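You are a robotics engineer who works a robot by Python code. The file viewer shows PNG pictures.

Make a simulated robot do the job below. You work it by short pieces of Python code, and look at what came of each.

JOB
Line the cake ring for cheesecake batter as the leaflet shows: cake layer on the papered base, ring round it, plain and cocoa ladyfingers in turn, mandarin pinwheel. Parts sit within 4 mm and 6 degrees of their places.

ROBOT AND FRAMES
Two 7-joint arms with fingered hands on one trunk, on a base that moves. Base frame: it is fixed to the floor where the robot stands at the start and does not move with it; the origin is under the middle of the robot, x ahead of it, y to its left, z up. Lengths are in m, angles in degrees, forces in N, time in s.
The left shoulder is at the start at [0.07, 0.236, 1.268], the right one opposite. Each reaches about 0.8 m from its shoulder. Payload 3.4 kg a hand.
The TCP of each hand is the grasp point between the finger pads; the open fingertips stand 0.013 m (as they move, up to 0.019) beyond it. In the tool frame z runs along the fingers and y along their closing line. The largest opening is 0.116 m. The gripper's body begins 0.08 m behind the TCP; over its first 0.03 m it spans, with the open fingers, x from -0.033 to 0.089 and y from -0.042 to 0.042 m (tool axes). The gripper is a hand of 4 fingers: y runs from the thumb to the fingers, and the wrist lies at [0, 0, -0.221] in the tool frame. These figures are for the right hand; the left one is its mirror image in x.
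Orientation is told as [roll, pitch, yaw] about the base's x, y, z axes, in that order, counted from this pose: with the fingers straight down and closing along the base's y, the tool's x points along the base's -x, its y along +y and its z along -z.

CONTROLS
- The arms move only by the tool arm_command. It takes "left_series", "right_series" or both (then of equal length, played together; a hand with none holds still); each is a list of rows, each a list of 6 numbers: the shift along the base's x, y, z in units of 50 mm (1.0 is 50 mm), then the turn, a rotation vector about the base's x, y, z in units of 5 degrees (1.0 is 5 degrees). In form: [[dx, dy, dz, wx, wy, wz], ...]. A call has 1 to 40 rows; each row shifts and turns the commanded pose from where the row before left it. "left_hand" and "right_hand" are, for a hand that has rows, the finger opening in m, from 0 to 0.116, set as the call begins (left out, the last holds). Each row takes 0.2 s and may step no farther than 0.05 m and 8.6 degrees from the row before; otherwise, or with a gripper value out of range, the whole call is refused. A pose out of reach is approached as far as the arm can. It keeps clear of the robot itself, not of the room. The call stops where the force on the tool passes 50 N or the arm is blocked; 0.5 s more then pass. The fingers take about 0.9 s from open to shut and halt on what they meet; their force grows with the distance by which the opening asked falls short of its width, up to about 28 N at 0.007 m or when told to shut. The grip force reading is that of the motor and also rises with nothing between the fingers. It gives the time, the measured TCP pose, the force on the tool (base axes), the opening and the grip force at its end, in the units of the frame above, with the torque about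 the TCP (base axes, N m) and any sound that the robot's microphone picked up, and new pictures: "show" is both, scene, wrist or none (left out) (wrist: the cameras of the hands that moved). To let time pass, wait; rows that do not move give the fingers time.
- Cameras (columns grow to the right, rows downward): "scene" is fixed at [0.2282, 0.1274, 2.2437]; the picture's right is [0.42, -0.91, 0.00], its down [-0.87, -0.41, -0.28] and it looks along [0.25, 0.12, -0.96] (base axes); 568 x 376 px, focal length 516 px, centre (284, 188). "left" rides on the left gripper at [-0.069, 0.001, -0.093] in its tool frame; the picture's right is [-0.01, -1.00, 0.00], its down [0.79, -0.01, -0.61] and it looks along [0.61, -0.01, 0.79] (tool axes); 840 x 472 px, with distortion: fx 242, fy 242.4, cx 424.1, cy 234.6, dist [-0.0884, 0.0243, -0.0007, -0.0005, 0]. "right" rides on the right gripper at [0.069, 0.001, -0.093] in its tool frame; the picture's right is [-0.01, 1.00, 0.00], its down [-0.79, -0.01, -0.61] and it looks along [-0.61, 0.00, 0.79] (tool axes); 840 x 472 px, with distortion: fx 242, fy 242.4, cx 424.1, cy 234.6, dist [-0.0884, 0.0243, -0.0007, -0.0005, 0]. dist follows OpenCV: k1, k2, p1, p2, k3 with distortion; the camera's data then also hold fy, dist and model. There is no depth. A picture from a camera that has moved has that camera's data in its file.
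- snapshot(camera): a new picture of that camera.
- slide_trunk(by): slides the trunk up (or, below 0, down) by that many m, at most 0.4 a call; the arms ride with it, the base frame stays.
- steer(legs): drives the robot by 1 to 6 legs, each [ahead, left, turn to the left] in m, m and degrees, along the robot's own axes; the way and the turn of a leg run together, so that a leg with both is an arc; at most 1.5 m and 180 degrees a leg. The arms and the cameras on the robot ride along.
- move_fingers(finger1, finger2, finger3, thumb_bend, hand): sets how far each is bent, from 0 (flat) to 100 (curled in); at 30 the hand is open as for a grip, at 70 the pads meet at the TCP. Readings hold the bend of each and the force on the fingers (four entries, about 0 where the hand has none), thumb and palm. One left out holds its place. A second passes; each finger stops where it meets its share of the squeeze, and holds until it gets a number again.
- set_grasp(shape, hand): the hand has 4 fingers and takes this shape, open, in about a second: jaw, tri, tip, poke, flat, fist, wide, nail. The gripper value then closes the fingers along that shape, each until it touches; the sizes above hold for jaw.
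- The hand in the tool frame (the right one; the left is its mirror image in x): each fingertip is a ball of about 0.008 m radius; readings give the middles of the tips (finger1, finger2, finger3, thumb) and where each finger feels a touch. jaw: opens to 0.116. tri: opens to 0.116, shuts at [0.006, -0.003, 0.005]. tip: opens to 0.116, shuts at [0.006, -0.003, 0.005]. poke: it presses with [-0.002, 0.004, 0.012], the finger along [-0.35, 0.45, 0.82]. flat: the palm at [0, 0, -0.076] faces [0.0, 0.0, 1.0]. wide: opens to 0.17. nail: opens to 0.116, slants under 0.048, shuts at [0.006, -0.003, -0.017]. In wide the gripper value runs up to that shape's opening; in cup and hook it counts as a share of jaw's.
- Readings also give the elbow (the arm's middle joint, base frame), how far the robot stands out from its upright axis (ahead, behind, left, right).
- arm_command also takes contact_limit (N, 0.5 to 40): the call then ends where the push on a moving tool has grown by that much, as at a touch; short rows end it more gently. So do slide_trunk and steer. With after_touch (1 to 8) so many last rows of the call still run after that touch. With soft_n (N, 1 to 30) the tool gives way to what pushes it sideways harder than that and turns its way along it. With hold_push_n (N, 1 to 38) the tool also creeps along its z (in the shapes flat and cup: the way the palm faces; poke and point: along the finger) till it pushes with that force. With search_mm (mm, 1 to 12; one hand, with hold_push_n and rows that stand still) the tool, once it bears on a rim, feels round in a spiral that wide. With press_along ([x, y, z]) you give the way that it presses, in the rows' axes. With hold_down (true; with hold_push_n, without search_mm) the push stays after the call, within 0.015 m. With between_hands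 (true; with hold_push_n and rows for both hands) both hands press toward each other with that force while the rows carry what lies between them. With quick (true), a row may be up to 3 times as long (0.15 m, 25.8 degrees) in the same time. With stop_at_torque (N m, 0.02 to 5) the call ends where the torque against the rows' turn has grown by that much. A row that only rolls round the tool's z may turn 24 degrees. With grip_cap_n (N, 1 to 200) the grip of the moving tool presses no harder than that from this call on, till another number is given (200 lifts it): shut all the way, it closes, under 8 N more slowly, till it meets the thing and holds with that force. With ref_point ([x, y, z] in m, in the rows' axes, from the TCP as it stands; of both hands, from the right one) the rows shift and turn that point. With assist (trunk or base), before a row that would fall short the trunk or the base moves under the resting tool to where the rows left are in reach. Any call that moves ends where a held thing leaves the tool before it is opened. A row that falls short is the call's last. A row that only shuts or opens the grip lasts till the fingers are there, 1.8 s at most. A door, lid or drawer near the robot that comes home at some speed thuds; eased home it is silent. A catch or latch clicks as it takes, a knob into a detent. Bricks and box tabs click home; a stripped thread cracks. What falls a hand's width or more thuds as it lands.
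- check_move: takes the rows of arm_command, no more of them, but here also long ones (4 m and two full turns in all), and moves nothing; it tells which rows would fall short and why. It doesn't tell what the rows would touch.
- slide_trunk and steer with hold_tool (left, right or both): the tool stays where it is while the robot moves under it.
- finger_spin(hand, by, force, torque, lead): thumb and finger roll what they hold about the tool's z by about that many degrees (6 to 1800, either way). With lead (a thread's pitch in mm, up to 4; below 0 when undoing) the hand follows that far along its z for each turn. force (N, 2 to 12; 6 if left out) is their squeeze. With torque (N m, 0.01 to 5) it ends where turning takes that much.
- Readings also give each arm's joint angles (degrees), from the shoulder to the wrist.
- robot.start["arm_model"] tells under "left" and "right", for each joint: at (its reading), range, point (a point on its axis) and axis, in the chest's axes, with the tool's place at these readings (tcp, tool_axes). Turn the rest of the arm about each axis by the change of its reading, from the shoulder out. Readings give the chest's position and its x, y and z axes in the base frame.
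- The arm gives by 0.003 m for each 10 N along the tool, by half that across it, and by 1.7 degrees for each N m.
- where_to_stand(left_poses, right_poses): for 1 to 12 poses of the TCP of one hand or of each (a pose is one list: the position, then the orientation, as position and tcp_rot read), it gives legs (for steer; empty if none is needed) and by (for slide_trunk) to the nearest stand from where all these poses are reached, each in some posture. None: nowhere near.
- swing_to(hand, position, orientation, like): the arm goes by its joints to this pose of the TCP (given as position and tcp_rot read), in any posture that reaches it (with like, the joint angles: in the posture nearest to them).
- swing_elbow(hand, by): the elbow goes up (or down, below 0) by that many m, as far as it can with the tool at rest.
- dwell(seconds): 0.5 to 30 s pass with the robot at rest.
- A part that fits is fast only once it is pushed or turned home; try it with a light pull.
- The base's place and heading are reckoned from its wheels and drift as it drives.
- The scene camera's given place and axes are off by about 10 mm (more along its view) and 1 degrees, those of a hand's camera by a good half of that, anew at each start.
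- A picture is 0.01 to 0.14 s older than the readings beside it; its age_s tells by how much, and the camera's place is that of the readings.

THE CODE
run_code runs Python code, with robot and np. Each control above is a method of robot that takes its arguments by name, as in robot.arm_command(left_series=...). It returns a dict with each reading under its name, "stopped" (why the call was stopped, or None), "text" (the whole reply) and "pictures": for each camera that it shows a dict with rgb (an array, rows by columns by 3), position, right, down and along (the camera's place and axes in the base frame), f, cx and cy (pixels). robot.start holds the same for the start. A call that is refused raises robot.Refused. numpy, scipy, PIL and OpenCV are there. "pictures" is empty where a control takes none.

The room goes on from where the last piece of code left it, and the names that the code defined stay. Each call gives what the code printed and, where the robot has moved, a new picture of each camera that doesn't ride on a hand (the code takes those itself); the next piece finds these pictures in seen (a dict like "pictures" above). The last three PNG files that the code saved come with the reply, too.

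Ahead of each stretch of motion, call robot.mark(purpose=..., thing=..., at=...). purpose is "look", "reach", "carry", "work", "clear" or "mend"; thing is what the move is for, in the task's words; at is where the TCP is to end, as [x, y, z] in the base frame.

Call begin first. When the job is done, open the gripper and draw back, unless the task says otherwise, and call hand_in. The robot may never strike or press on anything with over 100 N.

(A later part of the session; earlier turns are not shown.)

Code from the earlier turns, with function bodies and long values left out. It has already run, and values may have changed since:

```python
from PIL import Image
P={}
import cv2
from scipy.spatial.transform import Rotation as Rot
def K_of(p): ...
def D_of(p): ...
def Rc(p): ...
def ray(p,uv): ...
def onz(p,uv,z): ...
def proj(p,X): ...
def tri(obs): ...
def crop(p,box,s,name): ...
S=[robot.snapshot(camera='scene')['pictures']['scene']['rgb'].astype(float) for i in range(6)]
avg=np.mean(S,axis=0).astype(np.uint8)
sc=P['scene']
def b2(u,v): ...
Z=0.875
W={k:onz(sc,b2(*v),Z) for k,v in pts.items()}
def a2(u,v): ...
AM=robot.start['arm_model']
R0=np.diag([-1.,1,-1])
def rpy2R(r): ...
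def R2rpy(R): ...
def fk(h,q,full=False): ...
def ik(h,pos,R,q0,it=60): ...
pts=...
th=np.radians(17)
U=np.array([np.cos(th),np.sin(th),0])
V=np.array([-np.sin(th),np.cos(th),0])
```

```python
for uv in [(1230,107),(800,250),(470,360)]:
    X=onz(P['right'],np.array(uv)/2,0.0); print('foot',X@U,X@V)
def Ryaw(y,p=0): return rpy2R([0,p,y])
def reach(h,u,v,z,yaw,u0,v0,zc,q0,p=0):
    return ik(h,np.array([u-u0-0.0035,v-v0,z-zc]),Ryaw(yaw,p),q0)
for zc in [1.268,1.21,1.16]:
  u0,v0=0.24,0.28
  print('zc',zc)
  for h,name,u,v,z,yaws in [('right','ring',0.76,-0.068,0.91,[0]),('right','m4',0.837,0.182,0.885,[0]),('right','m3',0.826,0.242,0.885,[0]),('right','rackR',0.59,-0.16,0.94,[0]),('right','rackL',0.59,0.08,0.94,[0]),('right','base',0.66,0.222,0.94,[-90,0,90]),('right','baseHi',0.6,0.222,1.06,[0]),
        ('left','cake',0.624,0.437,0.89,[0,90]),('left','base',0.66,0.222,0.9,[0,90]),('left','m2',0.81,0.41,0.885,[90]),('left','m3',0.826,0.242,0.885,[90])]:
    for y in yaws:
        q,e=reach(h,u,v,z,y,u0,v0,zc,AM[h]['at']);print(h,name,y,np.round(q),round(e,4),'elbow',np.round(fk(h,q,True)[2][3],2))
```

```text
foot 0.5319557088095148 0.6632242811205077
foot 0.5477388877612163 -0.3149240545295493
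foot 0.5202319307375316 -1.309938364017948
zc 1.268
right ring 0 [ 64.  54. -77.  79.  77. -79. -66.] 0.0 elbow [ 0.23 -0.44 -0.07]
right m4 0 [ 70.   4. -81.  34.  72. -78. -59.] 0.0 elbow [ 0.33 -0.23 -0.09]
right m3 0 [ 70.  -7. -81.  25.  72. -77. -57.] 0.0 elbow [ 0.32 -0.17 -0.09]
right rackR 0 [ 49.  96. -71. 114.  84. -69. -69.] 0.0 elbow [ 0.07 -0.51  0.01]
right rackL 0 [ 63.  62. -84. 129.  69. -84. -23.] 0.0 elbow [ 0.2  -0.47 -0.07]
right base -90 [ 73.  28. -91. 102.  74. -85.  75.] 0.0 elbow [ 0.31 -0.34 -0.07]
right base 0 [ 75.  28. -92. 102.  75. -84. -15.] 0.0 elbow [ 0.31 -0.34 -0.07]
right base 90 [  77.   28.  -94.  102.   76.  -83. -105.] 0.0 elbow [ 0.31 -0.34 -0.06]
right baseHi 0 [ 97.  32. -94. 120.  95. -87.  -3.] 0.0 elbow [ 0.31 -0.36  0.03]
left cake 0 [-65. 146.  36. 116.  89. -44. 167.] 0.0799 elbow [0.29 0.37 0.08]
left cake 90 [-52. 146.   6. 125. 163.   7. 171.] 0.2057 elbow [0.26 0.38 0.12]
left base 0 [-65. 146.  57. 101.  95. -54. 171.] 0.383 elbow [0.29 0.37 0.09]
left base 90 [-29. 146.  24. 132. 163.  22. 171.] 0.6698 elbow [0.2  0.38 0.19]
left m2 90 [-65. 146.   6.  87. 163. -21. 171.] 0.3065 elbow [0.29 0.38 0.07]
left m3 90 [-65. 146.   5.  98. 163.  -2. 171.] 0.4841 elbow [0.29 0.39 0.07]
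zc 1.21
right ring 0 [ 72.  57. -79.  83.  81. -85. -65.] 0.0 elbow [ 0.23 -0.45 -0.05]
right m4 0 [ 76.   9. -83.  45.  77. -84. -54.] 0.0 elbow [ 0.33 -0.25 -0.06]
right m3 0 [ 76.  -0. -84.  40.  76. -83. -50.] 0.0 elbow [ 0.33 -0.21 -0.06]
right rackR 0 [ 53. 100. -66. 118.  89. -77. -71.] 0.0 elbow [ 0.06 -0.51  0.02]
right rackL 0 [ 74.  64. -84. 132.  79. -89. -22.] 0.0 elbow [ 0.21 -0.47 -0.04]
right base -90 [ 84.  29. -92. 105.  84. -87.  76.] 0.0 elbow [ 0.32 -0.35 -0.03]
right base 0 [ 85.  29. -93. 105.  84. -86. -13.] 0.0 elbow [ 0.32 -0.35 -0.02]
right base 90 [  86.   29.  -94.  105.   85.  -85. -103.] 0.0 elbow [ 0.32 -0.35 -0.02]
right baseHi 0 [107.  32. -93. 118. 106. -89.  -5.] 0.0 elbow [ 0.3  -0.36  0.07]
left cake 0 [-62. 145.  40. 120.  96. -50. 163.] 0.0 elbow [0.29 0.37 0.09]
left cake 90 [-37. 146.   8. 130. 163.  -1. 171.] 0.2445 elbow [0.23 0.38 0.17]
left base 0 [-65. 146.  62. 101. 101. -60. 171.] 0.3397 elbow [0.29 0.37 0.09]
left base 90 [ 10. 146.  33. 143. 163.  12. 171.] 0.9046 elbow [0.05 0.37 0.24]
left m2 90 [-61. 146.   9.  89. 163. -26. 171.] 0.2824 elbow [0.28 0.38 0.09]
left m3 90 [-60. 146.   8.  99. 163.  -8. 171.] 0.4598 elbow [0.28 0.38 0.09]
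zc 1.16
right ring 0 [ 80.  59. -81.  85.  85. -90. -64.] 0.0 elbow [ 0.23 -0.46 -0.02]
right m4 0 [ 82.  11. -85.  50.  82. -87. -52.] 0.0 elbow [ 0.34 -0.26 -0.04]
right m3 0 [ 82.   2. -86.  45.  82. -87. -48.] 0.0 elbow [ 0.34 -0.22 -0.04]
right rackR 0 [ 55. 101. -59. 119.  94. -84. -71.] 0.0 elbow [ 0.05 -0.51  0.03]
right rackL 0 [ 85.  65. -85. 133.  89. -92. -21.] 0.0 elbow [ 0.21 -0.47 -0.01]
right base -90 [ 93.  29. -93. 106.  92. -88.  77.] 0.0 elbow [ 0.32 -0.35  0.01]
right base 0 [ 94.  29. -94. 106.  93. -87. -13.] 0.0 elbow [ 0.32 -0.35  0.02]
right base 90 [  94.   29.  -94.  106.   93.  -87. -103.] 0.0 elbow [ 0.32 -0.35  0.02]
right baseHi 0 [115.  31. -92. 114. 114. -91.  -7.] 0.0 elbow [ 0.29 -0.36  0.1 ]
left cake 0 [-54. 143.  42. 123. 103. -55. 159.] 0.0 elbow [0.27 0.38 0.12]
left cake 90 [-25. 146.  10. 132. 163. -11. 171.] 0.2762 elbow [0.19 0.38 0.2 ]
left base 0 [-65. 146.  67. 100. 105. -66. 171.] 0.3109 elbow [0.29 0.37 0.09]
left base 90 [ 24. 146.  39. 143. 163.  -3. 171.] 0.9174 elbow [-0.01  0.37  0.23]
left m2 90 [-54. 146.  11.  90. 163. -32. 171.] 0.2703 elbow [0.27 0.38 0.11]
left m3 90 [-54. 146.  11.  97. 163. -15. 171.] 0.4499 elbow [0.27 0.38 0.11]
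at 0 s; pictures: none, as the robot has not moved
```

```python
for uv in [(400,500),(250,340),(30,200)]:
    X=onz(P['left'],np.array(uv)/2,0.0); print('left wall',X@U,X@V)
for zc in [1.22,1.17]:
  u0,v0=0.245,0.41
  print('zc',zc)
  for h,name,u,v,z,yaws in [('right','ring',0.76,-0.068,0.91,[0]),('right','ringHi',0.76,-0.068,1.06,[0]),('right','m4',0.837,0.182,0.885,[0]),('right','m1',0.778,0.447,0.885,[0]),('right','m2',0.81,0.41,0.885,[0]),('right','rackR',0.59,-0.16,0.94,[0]),('right','rackL',0.59,0.08,0.94,[0]),('right','rackLHi',0.59,0.08,1.04,[0]),('right','base',0.66,0.222,0.94,[-90,0,90]),('right','baseHi',0.595,0.222,1.04,[0]),
        ('right','cake',0.624,0.437,0.89,[0,90])]:
    for y in yaws:
        q,e=reach(h,u,v,z,y,u0,v0,zc,AM[h]['at']);print(h,name,y,np.round(q),round(e,4),'elbow',np.round(fk(h,q,True)[2][3],2))
  q,e=reach('right',0.87,-0.14,0.99,0,u0,v0,zc,AM[h]['at'],-45);print('look',np.round(q),e)
```

```text
left wall -0.07869095330823989 2.1151870832187716
left wall 0.5576099619566466 2.0248663231985065
left wall 0.9231612762062614 2.10244007768302
zc 1.22
right ring 0 [ 68.  63. -73.  67.  82. -83. -87.] 0.0 elbow [ 0.21 -0.47 -0.05]
right ringHi 0 [ 95.  64. -86.  69.  89. -99. -86.] 0.0 elbow [ 0.21 -0.47  0.01]
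right m4 0 [ 73.  29. -81.  57.  77. -83. -62.] 0.0 elbow [ 0.31 -0.34 -0.07]
right m1 0 [ 75.  -4. -87.  49.  76. -83. -37.] 0.0 elbow [ 0.33 -0.19 -0.07]
right m2 0 [ 75.  -3. -85.  41.  75. -83. -45.] 0.0 elbow [ 0.33 -0.19 -0.07]
right rackR 0 [ 53. 101. -70.  94.  95. -74. -96.] 0.0 elbow [ 0.05 -0.51  0.02]
right rackL 0 [ 56.  89. -68. 130.  82. -82. -48.] 0.0 elbow [ 0.1  -0.51 -0.01]
right rackLHi 0 [ 67.  89. -58. 131.  95. -97. -48.] 0.0 elbow [ 0.1  -0.51  0.  ]
right base -90 [ 76.  54. -85. 117.  80. -88.  62.] 0.0 elbow [ 0.24 -0.44 -0.04]
right base 0 [ 77.  54. -87. 117.  80. -87. -28.] 0.0 elbow [ 0.25 -0.44 -0.04]
right base 90 [  79.   54.  -88.  117.   81.  -86. -118.] 0.0 elbow [ 0.25 -0.44 -0.03]
right baseHi 0 [ 96.  62. -88. 132.  97. -94. -19.] 0.0 elbow [ 0.22 -0.46  0.02]
right cake 0 [ 76.  13. -96.  99.  76. -83.  -3.] 0.0 elbow [ 0.33 -0.27 -0.07]
right cake 90 [ 77.  13. -97.  99.  76. -82. -93.] 0.0 elbow [ 0.33 -0.27 -0.06]
look [ 61.  72. -64.  68.  89. -40. -99.] 3.6706585424854996e-16
zc 1.17
right ring 0 [ 75.  64. -75.  70.  84. -89. -86.] 0.0 elbow [ 0.21 -0.47 -0.03]
right ringHi 0 [ 106.   62.  -94.   65.   92. -103.  -87.] 0.0 elbow [ 0.21 -0.47  0.04]
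right m4 0 [ 80.  31. -84.  61.  82. -87. -60.] 0.0 elbow [ 0.31 -0.35 -0.04]
right m1 0 [ 81.  -2. -89.  53.  82. -86. -34.] 0.0 elbow [ 0.34 -0.2  -0.04]
right m2 0 [ 81.  -1. -87.  47.  81. -86. -42.] 0.0 elbow [ 0.34 -0.2  -0.04]
right rackR 0 [ 55. 103. -63.  95.  97. -82. -96.] 0.0 elbow [ 0.05 -0.51  0.03]
right rackL 0 [ 61.  90. -62. 132.  89. -89. -48.] 0.0 elbow [ 0.1  -0.51 -0.  ]
right rackLHi 0 [  78.   87.  -59.  128.  102. -105.  -47.] 0.0 elbow [ 0.11 -0.51  0.01]
right base -90 [ 86.  55. -87. 118.  88. -91.  63.] 0.0 elbow [ 0.25 -0.44 -0.01]
right base 0 [ 87.  55. -88. 118.  88. -90. -27.] 0.0 elbow [ 0.25 -0.44 -0.01]
right base 90 [  87.   55.  -89.  118.   88.  -90. -117.] 0.0 elbow [ 0.25 -0.44 -0.01]
right baseHi 0 [108.  61. -90. 130. 107. -96. -20.] 0.0 elbow [ 0.22 -0.46  0.05]
right cake 0 [ 85.  14. -96. 101.  84. -84.  -2.] 0.0 elbow [ 0.34 -0.27 -0.03]
right cake 90 [ 86.  14. -96. 101.  84. -84. -92.] 0.0 elbow [ 0.34 -0.27 -0.02]
look [ 65.  73. -61.  70.  87. -47. -98.] 7.84721620113002e-16
at 0 s; pictures: none, as the robot has not moved
```

```python
import pickle
tgt=0.24*U+0.41*V
x0,y0,h0=robot.start['robot x, y, heading']
d=tgt[:2]-[x0,y0]; turn=17-h0; a=np.radians(h0+turn/2); k=(np.radians(turn)/2)/np.sin(np.radians(turn)/2)
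leg=[k*(d[0]*np.cos(a)+d[1]*np.sin(a)),k*(-d[0]*np.sin(a)+d[1]*np.cos(a)),turn]
print(leg)
robot.mark(purpose='reach',thing='cake layer',at=[float(x) for x in (0.65*U+0.386*V+[0,0,1.131])])
r=robot.steer(legs=[[float(x) for x in leg]])
print(r['text'])
last=r
VIEWS={}
def shot(name,rd=None,s=2,cam='right'):
    p=dict(robot.snapshot(camera=cam)['pictures'][cam]); rd=rd or last
    p['tcp']=np.array(rd[cam+'_position']);p['R']=rpy2R(rd[cam+'_tcp_rot']);p['tips']=np.array(rd[cam+'_fingertips'])
    VIEWS[name]=p
    if s:
        im=Image.fromarray(p['rgb']).resize((840*s,472*s),Image.BICUBIC);im.save(name+'.png')
    return p
p=shot('v1');print({k:v for k,v in p.items() if k!='rgb'})
sc1=robot.snapshot(camera='scene')['pictures']['scene']
crop(sc1,(120,85,420,250),5.5,'b.png')
```

```text
[np.float64(0.1751391390104216), np.float64(0.44367104013109415), 17.2]
time_s: 3.4
left_position: [0.3966, 0.8686, 1.207]
left_tcp_rot: [0.0, 0.1, 17.3]
left_force: [-0.6, 0.2, 0.4]
left_ft_torque: [0.03, -0.03, 0.0]
left_finger_gap: 0.1159
left_grasp_force: 0.0
left_shape: jaw
left_bend: [30.0, 30.0, 30.0, 30.0]
left_finger forces: [0.1, 0.0, 0.0, 0.1, 0.1, 0.1]
left_fingertips: [[-0.0191, 0.0658, 0.0057], [0.0187, 0.0657, 0.0049], [0.0189, -0.0658, 0.0045], [-0.0201, -0.0664, 0.0044]]
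left_joint angles: [-14.1, 123.3, 30.2, 112.2, 124.7, -88.9, 125.0]
left_elbow: [0.0965, 0.9368, 1.4172]
right_position: [0.5038, 0.5605, 1.1309]
right_tcp_rot: [-0.2, 0.1, 17.4]
right_force: [0.1, 0.4, 0.2]
right_ft_torque: [-0.02, 0.02, 0.0]
right_finger_gap: 0.116
right_grasp_force: 0.0
right_shape: jaw
right_bend: [30.0, 30.0, 30.0, 30.0]
right_finger forces: [0.1, 0.0, 0.1, 0.1, 0.0, 0.0]
right_fingertips: [[0.0189, 0.0655, 0.0049], [-0.0194, 0.0664, 0.0047], [-0.0187, -0.0661, 0.0055], [0.0185, -0.0663, 0.0047]]
right_joint angles: [82.5, 19.2, -67.2, 102.5, 87.1, -111.4, -8.8]
right_elbow: [0.514, 0.2703, 1.2463]
trunk travel left (down, up): [-0.775, 0.165]
robot x, y, heading: [0.1015, 0.4606, 17.4]
stands out: [0.495, 0.263, 0.536, 0.363]
chest position: [0.1071, 0.4628, 1.2685]
chest axes: [[0.9547, 0.2975, -0.0029], [-0.2975, 0.9547, -0.0018], [0.0022, 0.0025, 1.0]]
{'position': array([0.4385, 0.5401, 1.224 ]), 'right': array([-0.2909,  0.9567, -0.0025]), 'down': array([0.7609, 0.233 , 0.6055]), 'along': array([ 0.5799,  0.1742, -0.7958]), 'f': 242.0, 'cx': 424.1, 'cy': 234.6, 'fy': 242.4, 'dist': array([-0.0884,  0.0243, -0.0007, -0.0005,  0.    ]), 'model': 'radial', 'age_s': 0.026, 'tcp': array([0.5038, 0.5605, 1.1309]), 'R': array([[-0.9542, -0.299 , -0.0006],
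       [-0.299 ,  0.9542, -0.0039],
       [ 0.0017, -0.0035, -1.    ]]), 'tips': array([[ 0.0189,  0.0655,  0.0049],
       [-0.0194,  0.0664,  0.0047],
       [-0.0187, -0.0661,  0.0055],
       [ 0.0185, -0.0663,  0.0047]])}
at 3 s; pictures: scene, v1.png, b.png
```

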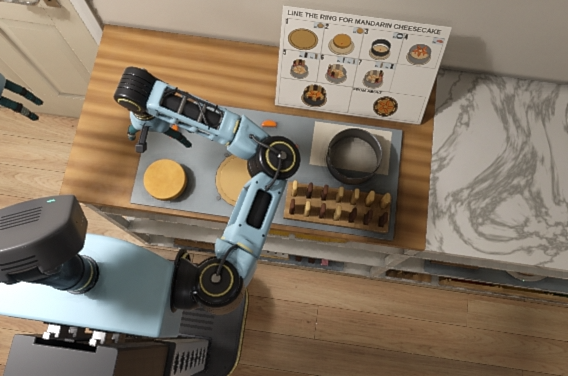

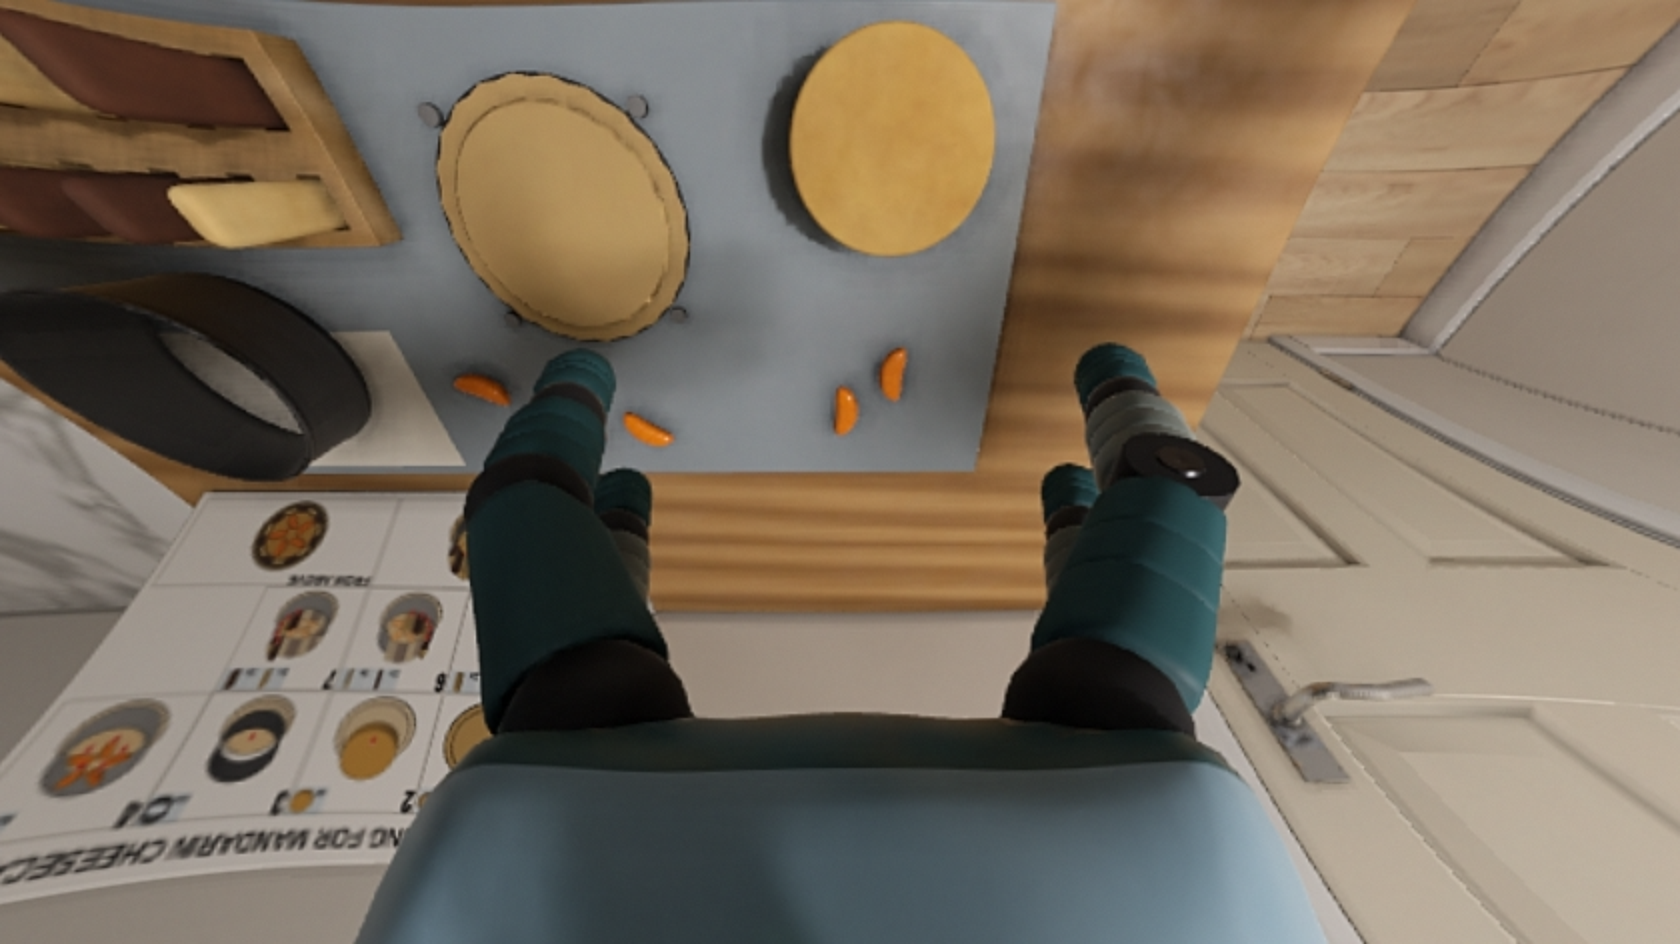

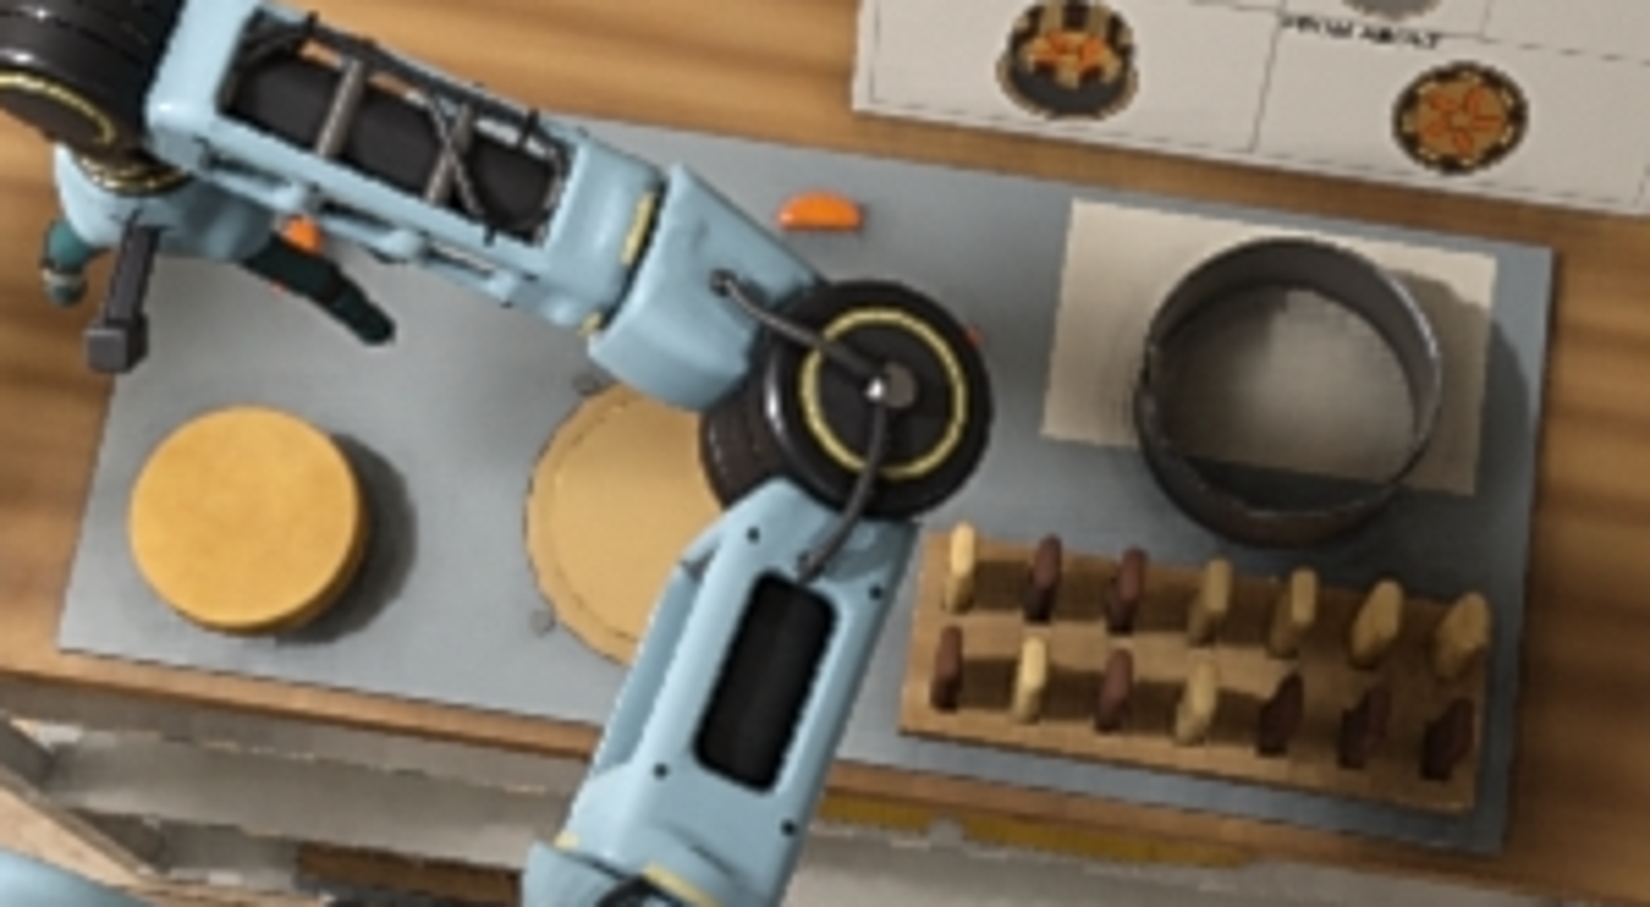

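```python
Q=np.array([U,V,[0,0,1]])   # base -> work frame (u ahead, v left)
def toB(x): return Q.T@np.array(x,float)
def brief(r):
    R=Q@rpy2R(r['right_tcp_rot'])
    print('t',r['time_s'],'stop',r['stopped'],'pos',Q@r['right_position'],'rpy',np.round(R2rpy(R),1),'F',np.round(Q@r['right_force'],1),'T',np.round(Q@r['right_ft_torque'],2),'gap',r['right_finger_gap'],'gf',r['right_grasp_force'],r['right_finger forces'],'q',np.round(r['right_joint angles']))
    for l in r['text'].split('\n'):
        if not l.startswith(('left_','right_','trunk','robot x','stands','chest','time_s')) or 'touch' in l: print('   ',l)
def mark(purpose,thing,at): robot.mark(purpose=purpose,thing=thing,at=[round(float(x),4) for x in toB(at)])
mark('reach','cake layer',[0.624,0.437,0.89])
last=robot.set_grasp(shape='wide',hand='right');brief(last);print(last['right_fingertips'],last['right_bend'])
p=shot('v1w',s=0)
last=robot.slide_trunk(by=-0.06);brief(last)
p=shot('v2')
```

```text
t 4.3 stop None pos [0.6452 0.3863 1.1318] rpy [-0.1  0.1  0.4] F [0.2 0.2 0.7] T [-0.02 -0.03 -0.01] gap 0.1701 gf 0.1 [0.0, 0.0, 0.0, 0.1, 0.0, 0.0] q [  82.   19.  -67.  102.   87. -111.   -9.]
[[0.0191, 0.0934, -0.0131], [-0.0197, 0.0941, -0.0131], [-0.0184, -0.0946, -0.0126], [0.0194, -0.0936, -0.0127]] [0.0, 0.0, 0.0, 0.0]
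t 5.6 stop None pos [0.6447 0.3867 1.0721] rpy [-0.1  0.   0.4] F [-0.9 -0.5 -0.3] T [0.01 0.05 0.04] gap 0.1701 gf 0.0 [0.0, 0.1, 0.0, 0.0, 0.0, 0.0] q [  83.   19.  -67.  102.   87. -112.   -9.]
at 6 s; pictures: scene, v2.png
```

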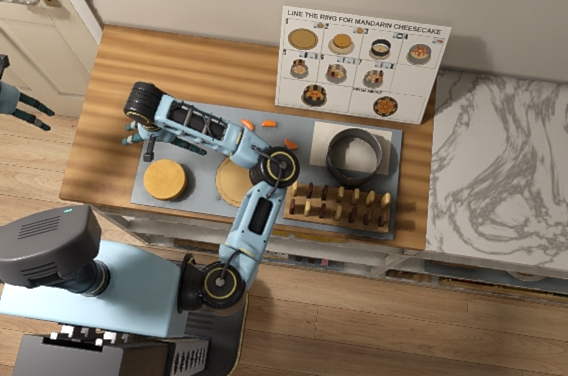

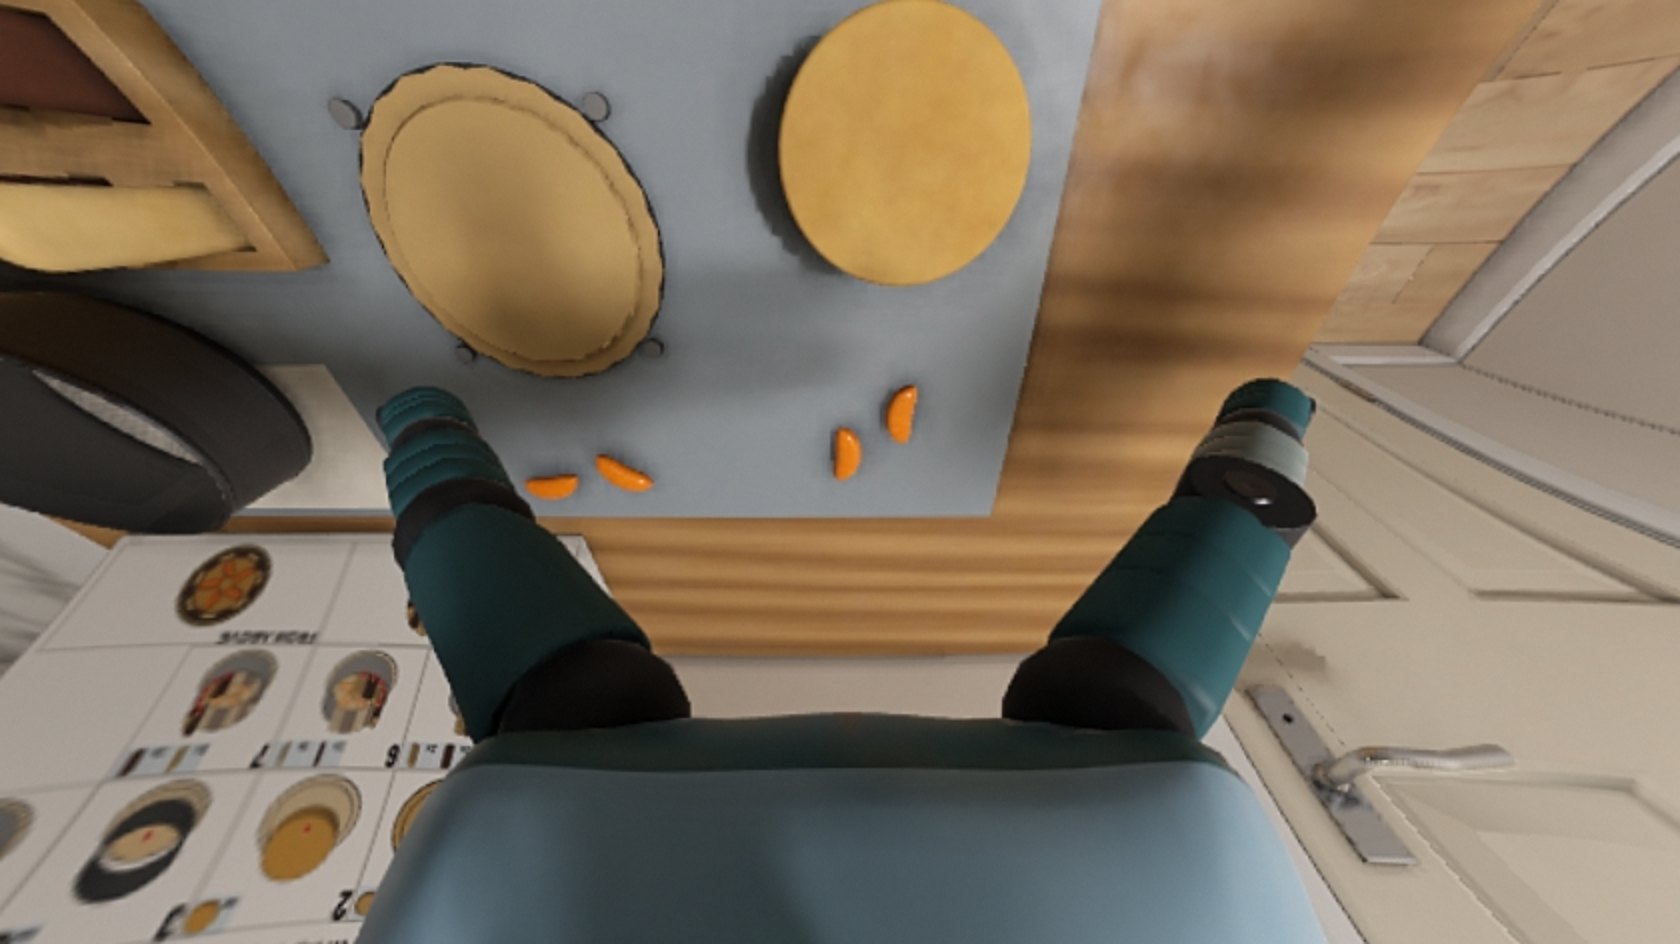

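```python
CAL=np.zeros(6)  # rotvec (cam axes), shift (cam axes)
def camW(p,cal=None):
    cal=CAL if cal is None else cal
    R=Q@Rc(p); u_,s_,vt=np.linalg.svd(R); R=u_@vt
    pos=Q@p['position']+R@cal[3:6]; R=R@Rot.from_rotvec(cal[:3]).as_matrix()
    c={k:p[k] for k in ('f','fy','cx','cy','dist','rgb') if k in p}
    c.update(position=pos,right=R[:,0],down=R[:,1],along=R[:,2]); return c
def C(n,cal=None): return camW(VIEWS[n],cal)
def fproj(c,X):
    X=np.asarray(X,float); Xc=(X-c['position'])@Rc(c); x=Xc[...,0]/Xc[...,2]; y=Xc[...,1]/Xc[...,2]
    k1,k2,p1,p2,k3=D_of(c); r2=x*x+y*y; f=1+k1*r2+k2*r2*r2
    xd=x*f+2*p1*x*y+p2*(r2+2*x*x); yd=y*f+p1*(r2+2*y*y)+2*p2*x*y
    return np.stack([c['f']*xd+c['cx'],c.get('fy',c['f'])*yd+c['cy']],-1)
def ortho(c,z,ctr,half,res=0.00025,grid=0.01):
    hu,hv=(half,half) if np.isscalar(half) else half
    nu,nv=int(2*hu/res),int(2*hv/res)
    uu=ctr[0]+hu-(np.arange(nu)+.5)*res; vv=ctr[1]+hv-(np.arange(nv)+.5)*res
    X=np.stack(np.broadcast_arrays(uu[:,None],vv[None,:],np.array(z)),-1)
    m=fproj(c,X).astype(np.float32)
    im=cv2.remap(c['rgb'],m[...,0],m[...,1],cv2.INTER_CUBIC)
    topx=lambda u,v:((ctr[1]+hv-v)/res-.5,(ctr[0]+hu-u)/res-.5)
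    if grid:
        for u in np.arange(np.ceil((ctr[0]-hu)/grid),(ctr[0]+hu)/grid):
            y=int(round(topx(u*grid,0)[1]));cv2.line(im,(0,y),(8,y),(255,255,0),1)
            if u%2==0: cv2.putText(im,f'{u*grid:.2f}',(10,y+4),0,0.4,(255,255,0),1)
        for v in np.arange(np.ceil((ctr[1]-hv)/grid),(ctr[1]+hv)/grid):
            x=int(round(topx(0,v*grid)[0]));cv2.line(im,(x,0),(x,8),(255,255,0),1)
            if v%2==0: cv2.putText(im,f'{v*grid:.2f}',(x-14,22),0,0.4,(255,255,0),1)
    return im,topx
def h2(u,v,s=2): return np.array([(u+.5)/s-.5,(v+.5)/s-.5])
for k,a,b in [('pinFR',(429,113),(343,113)),('pinFL',(638,105),(596,105)),('pinBL',(678,314),(652,347)),('pinBR',(513,319),(463,353)),('matBL',(975,470),(992,514)),('paper',(388,331),(325,365)),('rack',(401,238),(329,262))]:
    print(k,tri([(C('v1'),h2(*a)),(C('v2'),h2(*b))]))
ims=[ortho(C(n),0.875,(0.68,0.32),(0.15,0.22),0.0005)[0] for n in ['v1','v2']]
Image.fromarray(np.hstack(ims)).save('a.png')
crop(VIEWS['v1'],(200,20,360,180),7,'b.png')
```

```text
pinFR (array([0.57  , 0.1368, 0.8832]), [array([0.2, 0.4]), array([-0.3, -0.6])])
pinFL (array([0.5699, 0.2643, 0.8827]), [array([0.1, 0.4]), array([-0.1, -0.4])])
pinBL (array([0.6944, 0.265 , 0.8862]), [array([-0., -0.]), array([0., 0.])])
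pinBR (array([0.6935, 0.1432, 0.8908]), [array([-0., -0.]), array([0., 0.])])
matBL (array([0.8401, 0.501 , 0.8789]), [array([ 0.1, -0. ]), array([-0.1,  0. ])])
paper (array([0.7056, 0.0254, 0.8768]), [array([0.3, 0.3]), array([-0.3, -0.3])])
rack (array([0.6391, 0.0761, 0.8784]), [array([0.4, 0.5]), array([-0.5, -0.6])])
at 6 s; pictures: a.png, b.png
```

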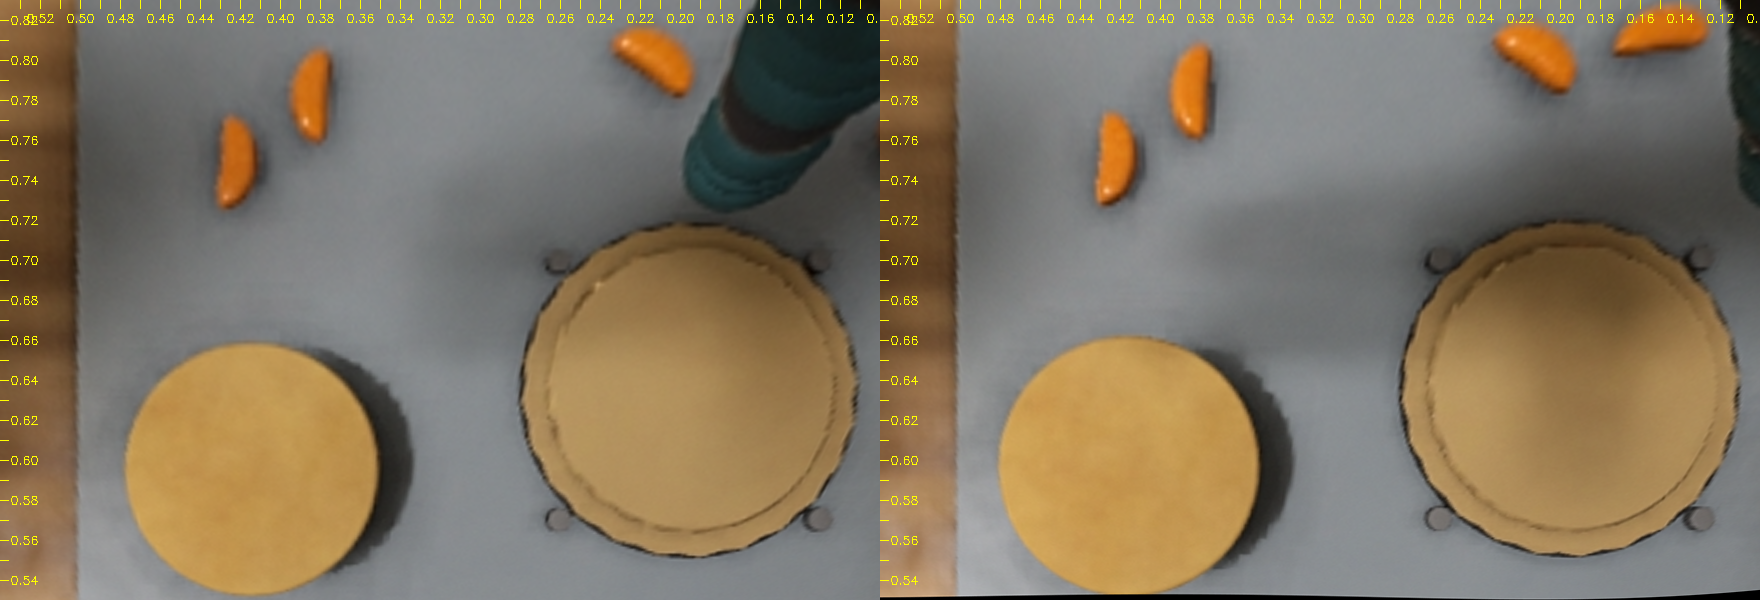

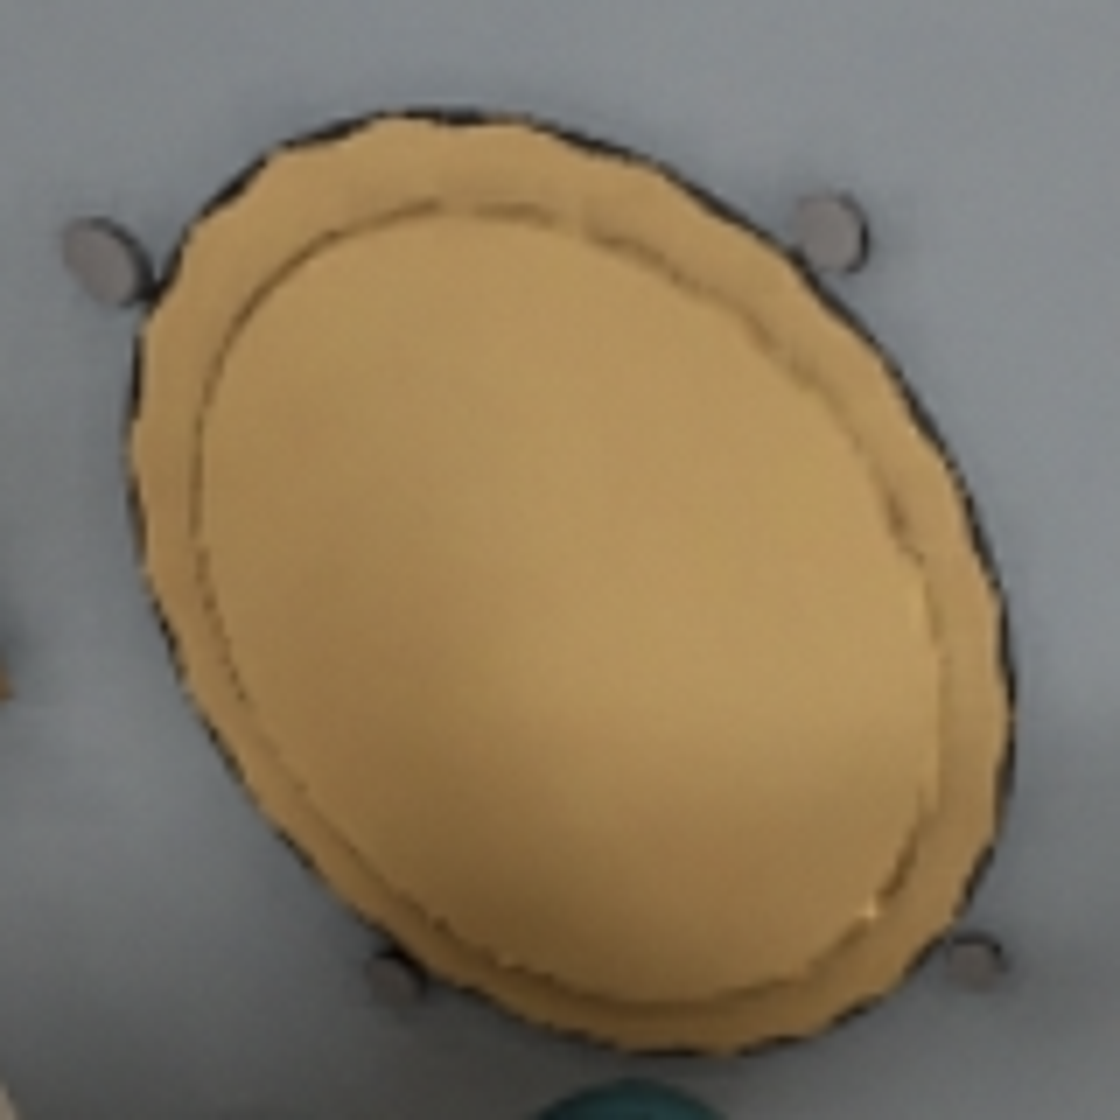

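```python
from scipy.optimize import least_squares
from scipy.ndimage import map_coordinates, gaussian_filter1d
def chan(c,w): return c['rgb'].astype(float)@np.array(w,float)
def circ_edges(c,ctr,r,z,w,sign,rng=0.004,angs=None,thr=0,mode='edge',sig=3):
    angs=np.radians(np.arange(0,360,4) if angs is None else np.array(angs))
    rr=np.linspace(r-rng,r+rng,61); I=chan(c,w); out=[]
    for a in angs:
        X=np.c_[ctr[0]+rr*np.cos(a),ctr[1]+rr*np.sin(a),np.full(len(rr),z)]
        uv=fproj(c,X)
        if uv[:,0].min()<1 or uv[:,1].min()<1 or uv[:,0].max()>I.shape[1]-2 or uv[:,1].max()>I.shape[0]-2: continue
        pr=map_coordinates(I,[uv[:,1],uv[:,0]],order=1)
        g=sign*gaussian_filter1d(pr,sig,order=1 if mode=='edge' else 2,mode='nearest')
        i=np.argmax(g)
        if i<2 or i>len(g)-3 or g[i]<thr: continue
        d=0.5*(g[i-1]-g[i+1])/(g[i-1]-2*g[i]+g[i+1])
        out.append(uv[i]+d*(uv[i+1]-uv[i-1])/2)
    return np.array(out)
def fit_circle(obs,x0,fixz=None,fixr=None):
    def un(x): return x[0],x[1],(x[2] if fixr is None else fixr),(x[3] if fixz is None else fixz)
    def f(x):
        a,b,r,z=un(x)
        return np.concatenate([np.linalg.norm(onz(c,uv,z)[:,:2]-[a,b],axis=1)-r for c,uv in obs])*1000
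    s=least_squares(f,x0,loss='soft_l1',f_scale=0.3,x_scale=0.001)
    return np.array(un(s.x)),np.median(np.abs(s.fun)),len(s.fun)
cake=np.array([0.597,0.412,0.057,0.905])
EC={}
for it in range(2):
    for n in ['v1','v2']: EC[n]=circ_edges(C(n),cake[:2],cake[2],cake[3],[1,0,-0.5],-1,rng=0.005)
    res=fit_circle([(C(n),EC[n]) for n in EC],cake);cake=res[0];print(res)
def tipsW(p): return (Q@(p['tcp'][:,None]+p['R']@p['tips'].T)).T
def draw_tips(n,s=4,box=(150,130,700,330)):
    p=VIEWS[n];c=C(n);im=cv2.resize(p['rgb'],None,fx=s,fy=s,interpolation=cv2.INTER_CUBIC)
    for T in tipsW(p):
        d=T-c['position'];L=np.linalg.norm(d);d/=L;e1=np.cross(d,[1,0,0]);e1/=np.linalg.norm(e1);e2=np.cross(d,e1)
        a=np.linspace(0,2*np.pi,40)[:,None]
        for uv in fproj(c,T+0.008*(np.cos(a)*e1+np.sin(a)*e2)): cv2.circle(im,tuple(int(round((x+.5)*s-.5)) for x in uv),1,(255,0,0),-1)
    return im[box[1]*s:box[3]*s,box[0]*s:box[2]*s]
Image.fromarray(np.vstack([draw_tips('v1',3),draw_tips('v2',3)])).save('a.png')
```

```text
(array([0.593 , 0.4106, 0.054 , 0.9248]), np.float64(0.22548121391333803), 171)
(array([0.593 , 0.4106, 0.0541, 0.9242]), np.float64(0.20991316592421094), 165)
at 6 s; pictures: a.png
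```

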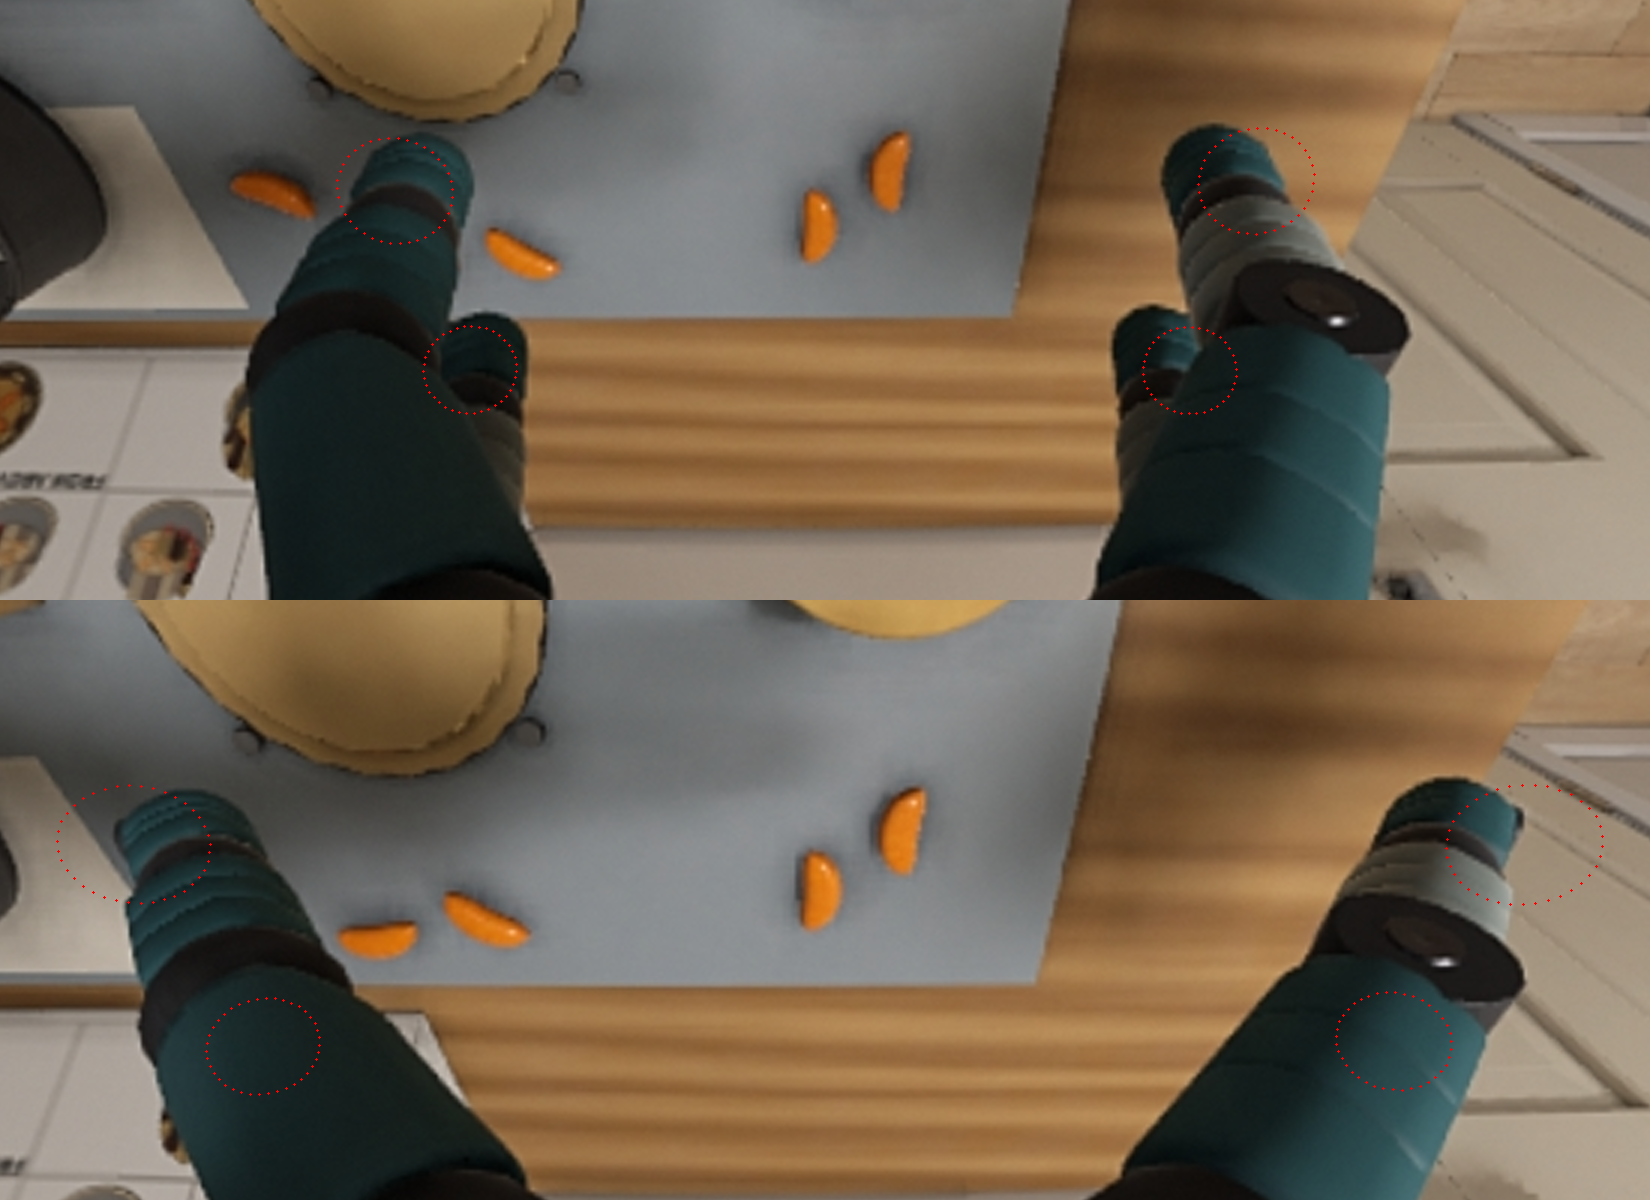

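```python
from scipy.spatial.transform import Slerp
def poseW(r=None):
    r=r or last; return Q@np.array(r['right_position']),Q@rpy2R(r['right_tcp_rot'])
def yawW(r=None): return R2rpy(poseW(r)[1])[2]
CMD={'pos':poseW()[0],'rpy':R2rpy(poseW()[1])}
def plan(wps,step=0.04,astep=8.0,blend=0.03,start=None,ease=True):
    # wps: list of (pos, rpy) in work frame; yaw is taken unwrapped
    s=start or (CMD['pos'],CMD['rpy'])
    P_=[np.r_[s[0],s[1]]]+[np.r_[p,([0,0,o] if np.isscalar(o) else o)] for p,o in wps]
    pts=[P_[0]]
    for i in range(1,len(P_)-1):
        a,b,c=P_[i-1],P_[i],P_[i+1]
        la=max(np.linalg.norm((b-a)[:3]),1e-6);lc=max(np.linalg.norm((c-b)[:3]),1e-6)
        bl=blend[i-1] if not np.isscalar(blend) else blend
        A=b+(a-b)*min(bl/la,0.5);Cc=b+(c-b)*min(bl/lc,0.5)
        for t in np.linspace(0,1,12): pts.append((1-t)**2*A+2*t*(1-t)*b+t*t*Cc)
    pts.append(P_[-1]);pts=np.array(pts)
    d=np.diff(pts,axis=0);cost=np.maximum(np.linalg.norm(d[:,:3],axis=1)/step,np.linalg.norm(d[:,3:],axis=1)/astep)+1e-9
    cs=np.r_[0,np.cumsum(cost)];L=cs[-1]
    n=int(np.ceil(L+(1.0 if ease else 0)-1e-6));n=max(n,1)
    w=np.ones(n)
    if ease and n>=3: w[0]=w[-1]=0.5
    t=np.r_[0,np.cumsum(w)]/w.sum()*L
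    path=np.array([np.interp(t,cs,pts[:,k]) for k in range(6)]).T
    return path
def rows_of(path):
    rows=[]
    for a,b in zip(path[:-1],path[1:]):
        dR=Rot.from_matrix(Q.T@rpy2R(b[3:])@rpy2R(a[3:]).T@Q).as_rotvec()
        rows.append([float(x) for x in np.r_[toB(b[:3]-a[:3])/0.05,np.degrees(dR)/5]])
    return rows
LOG=[]
def sync():
    p,R=poseW();rp=R2rpy(R);rp[2]+=360*np.round((CMD['rpy'][2]-rp[2])/360);CMD['pos']=p;CMD['rpy']=rp
def move(wps,hand=None,step=0.04,astep=8.0,blend=0.03,still=0,pre=0,ease=True,quiet=False,**kw):
    global last
    path=plan(wps,step,astep,blend,ease=ease); rows=[[0.]*6]*pre+rows_of(path)+[[0.]*6]*still
    assert len(rows)<=40,len(rows)
    if hand is not None: kw['right_hand']=float(hand)
    last=robot.arm_command(right_series=rows,**kw)
    CMD['pos']=path[-1,:3].copy();CMD['rpy']=path[-1,3:].copy()
    err=poseW()[0]-CMD['pos']; LOG.append((CMD['pos'].copy(),CMD['rpy'].copy(),last))
    if not quiet: print('rows',len(rows),'err mm',np.round(err*1000,1));brief(last)
    if last['stopped']: sync()
    return last
def check(wps,**k):
    r=robot.check_move(right_series=rows_of(plan(wps,**k)));print(r['text'])
wp=[([0.59,0.41,0.995],-60)]
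check(wp)
move(wp,hand=0.15)
print(last['right_fingertips'])
p=shot('v3')
```

```text
every row is in reach
right fingertips at the last pose, as now bent (base frame): [[0.494, 0.645, 1.009], [0.522, 0.619, 1.009], [0.394, 0.482, 1.009], [0.366, 0.508, 1.008]]
rows 9 err mm [-0.5 -0.7  0.2]
t 8.6 stop None pos [0.5895 0.4093 0.9952] rpy [ -0.1  -0.3 -59.8] F [-0.1 -0.5  0.4] T [ 0.01 -0.01  0.  ] gap 0.1485 gf 0.0 [0.0, 0.1, 0.0, 0.0, 0.0, 0.1] q [ 84.  20. -83. 113.  87. -97.  62.]
    right joints allow a turn about the tool's z of: [110.0, -230.0]
[[0.0194, 0.0817, -0.0055], [-0.019, 0.0822, -0.0064], [-0.0199, -0.0819, -0.0065], [0.0184, -0.0831, -0.0059]]
at 9 s; pictures: scene, v3.png
```

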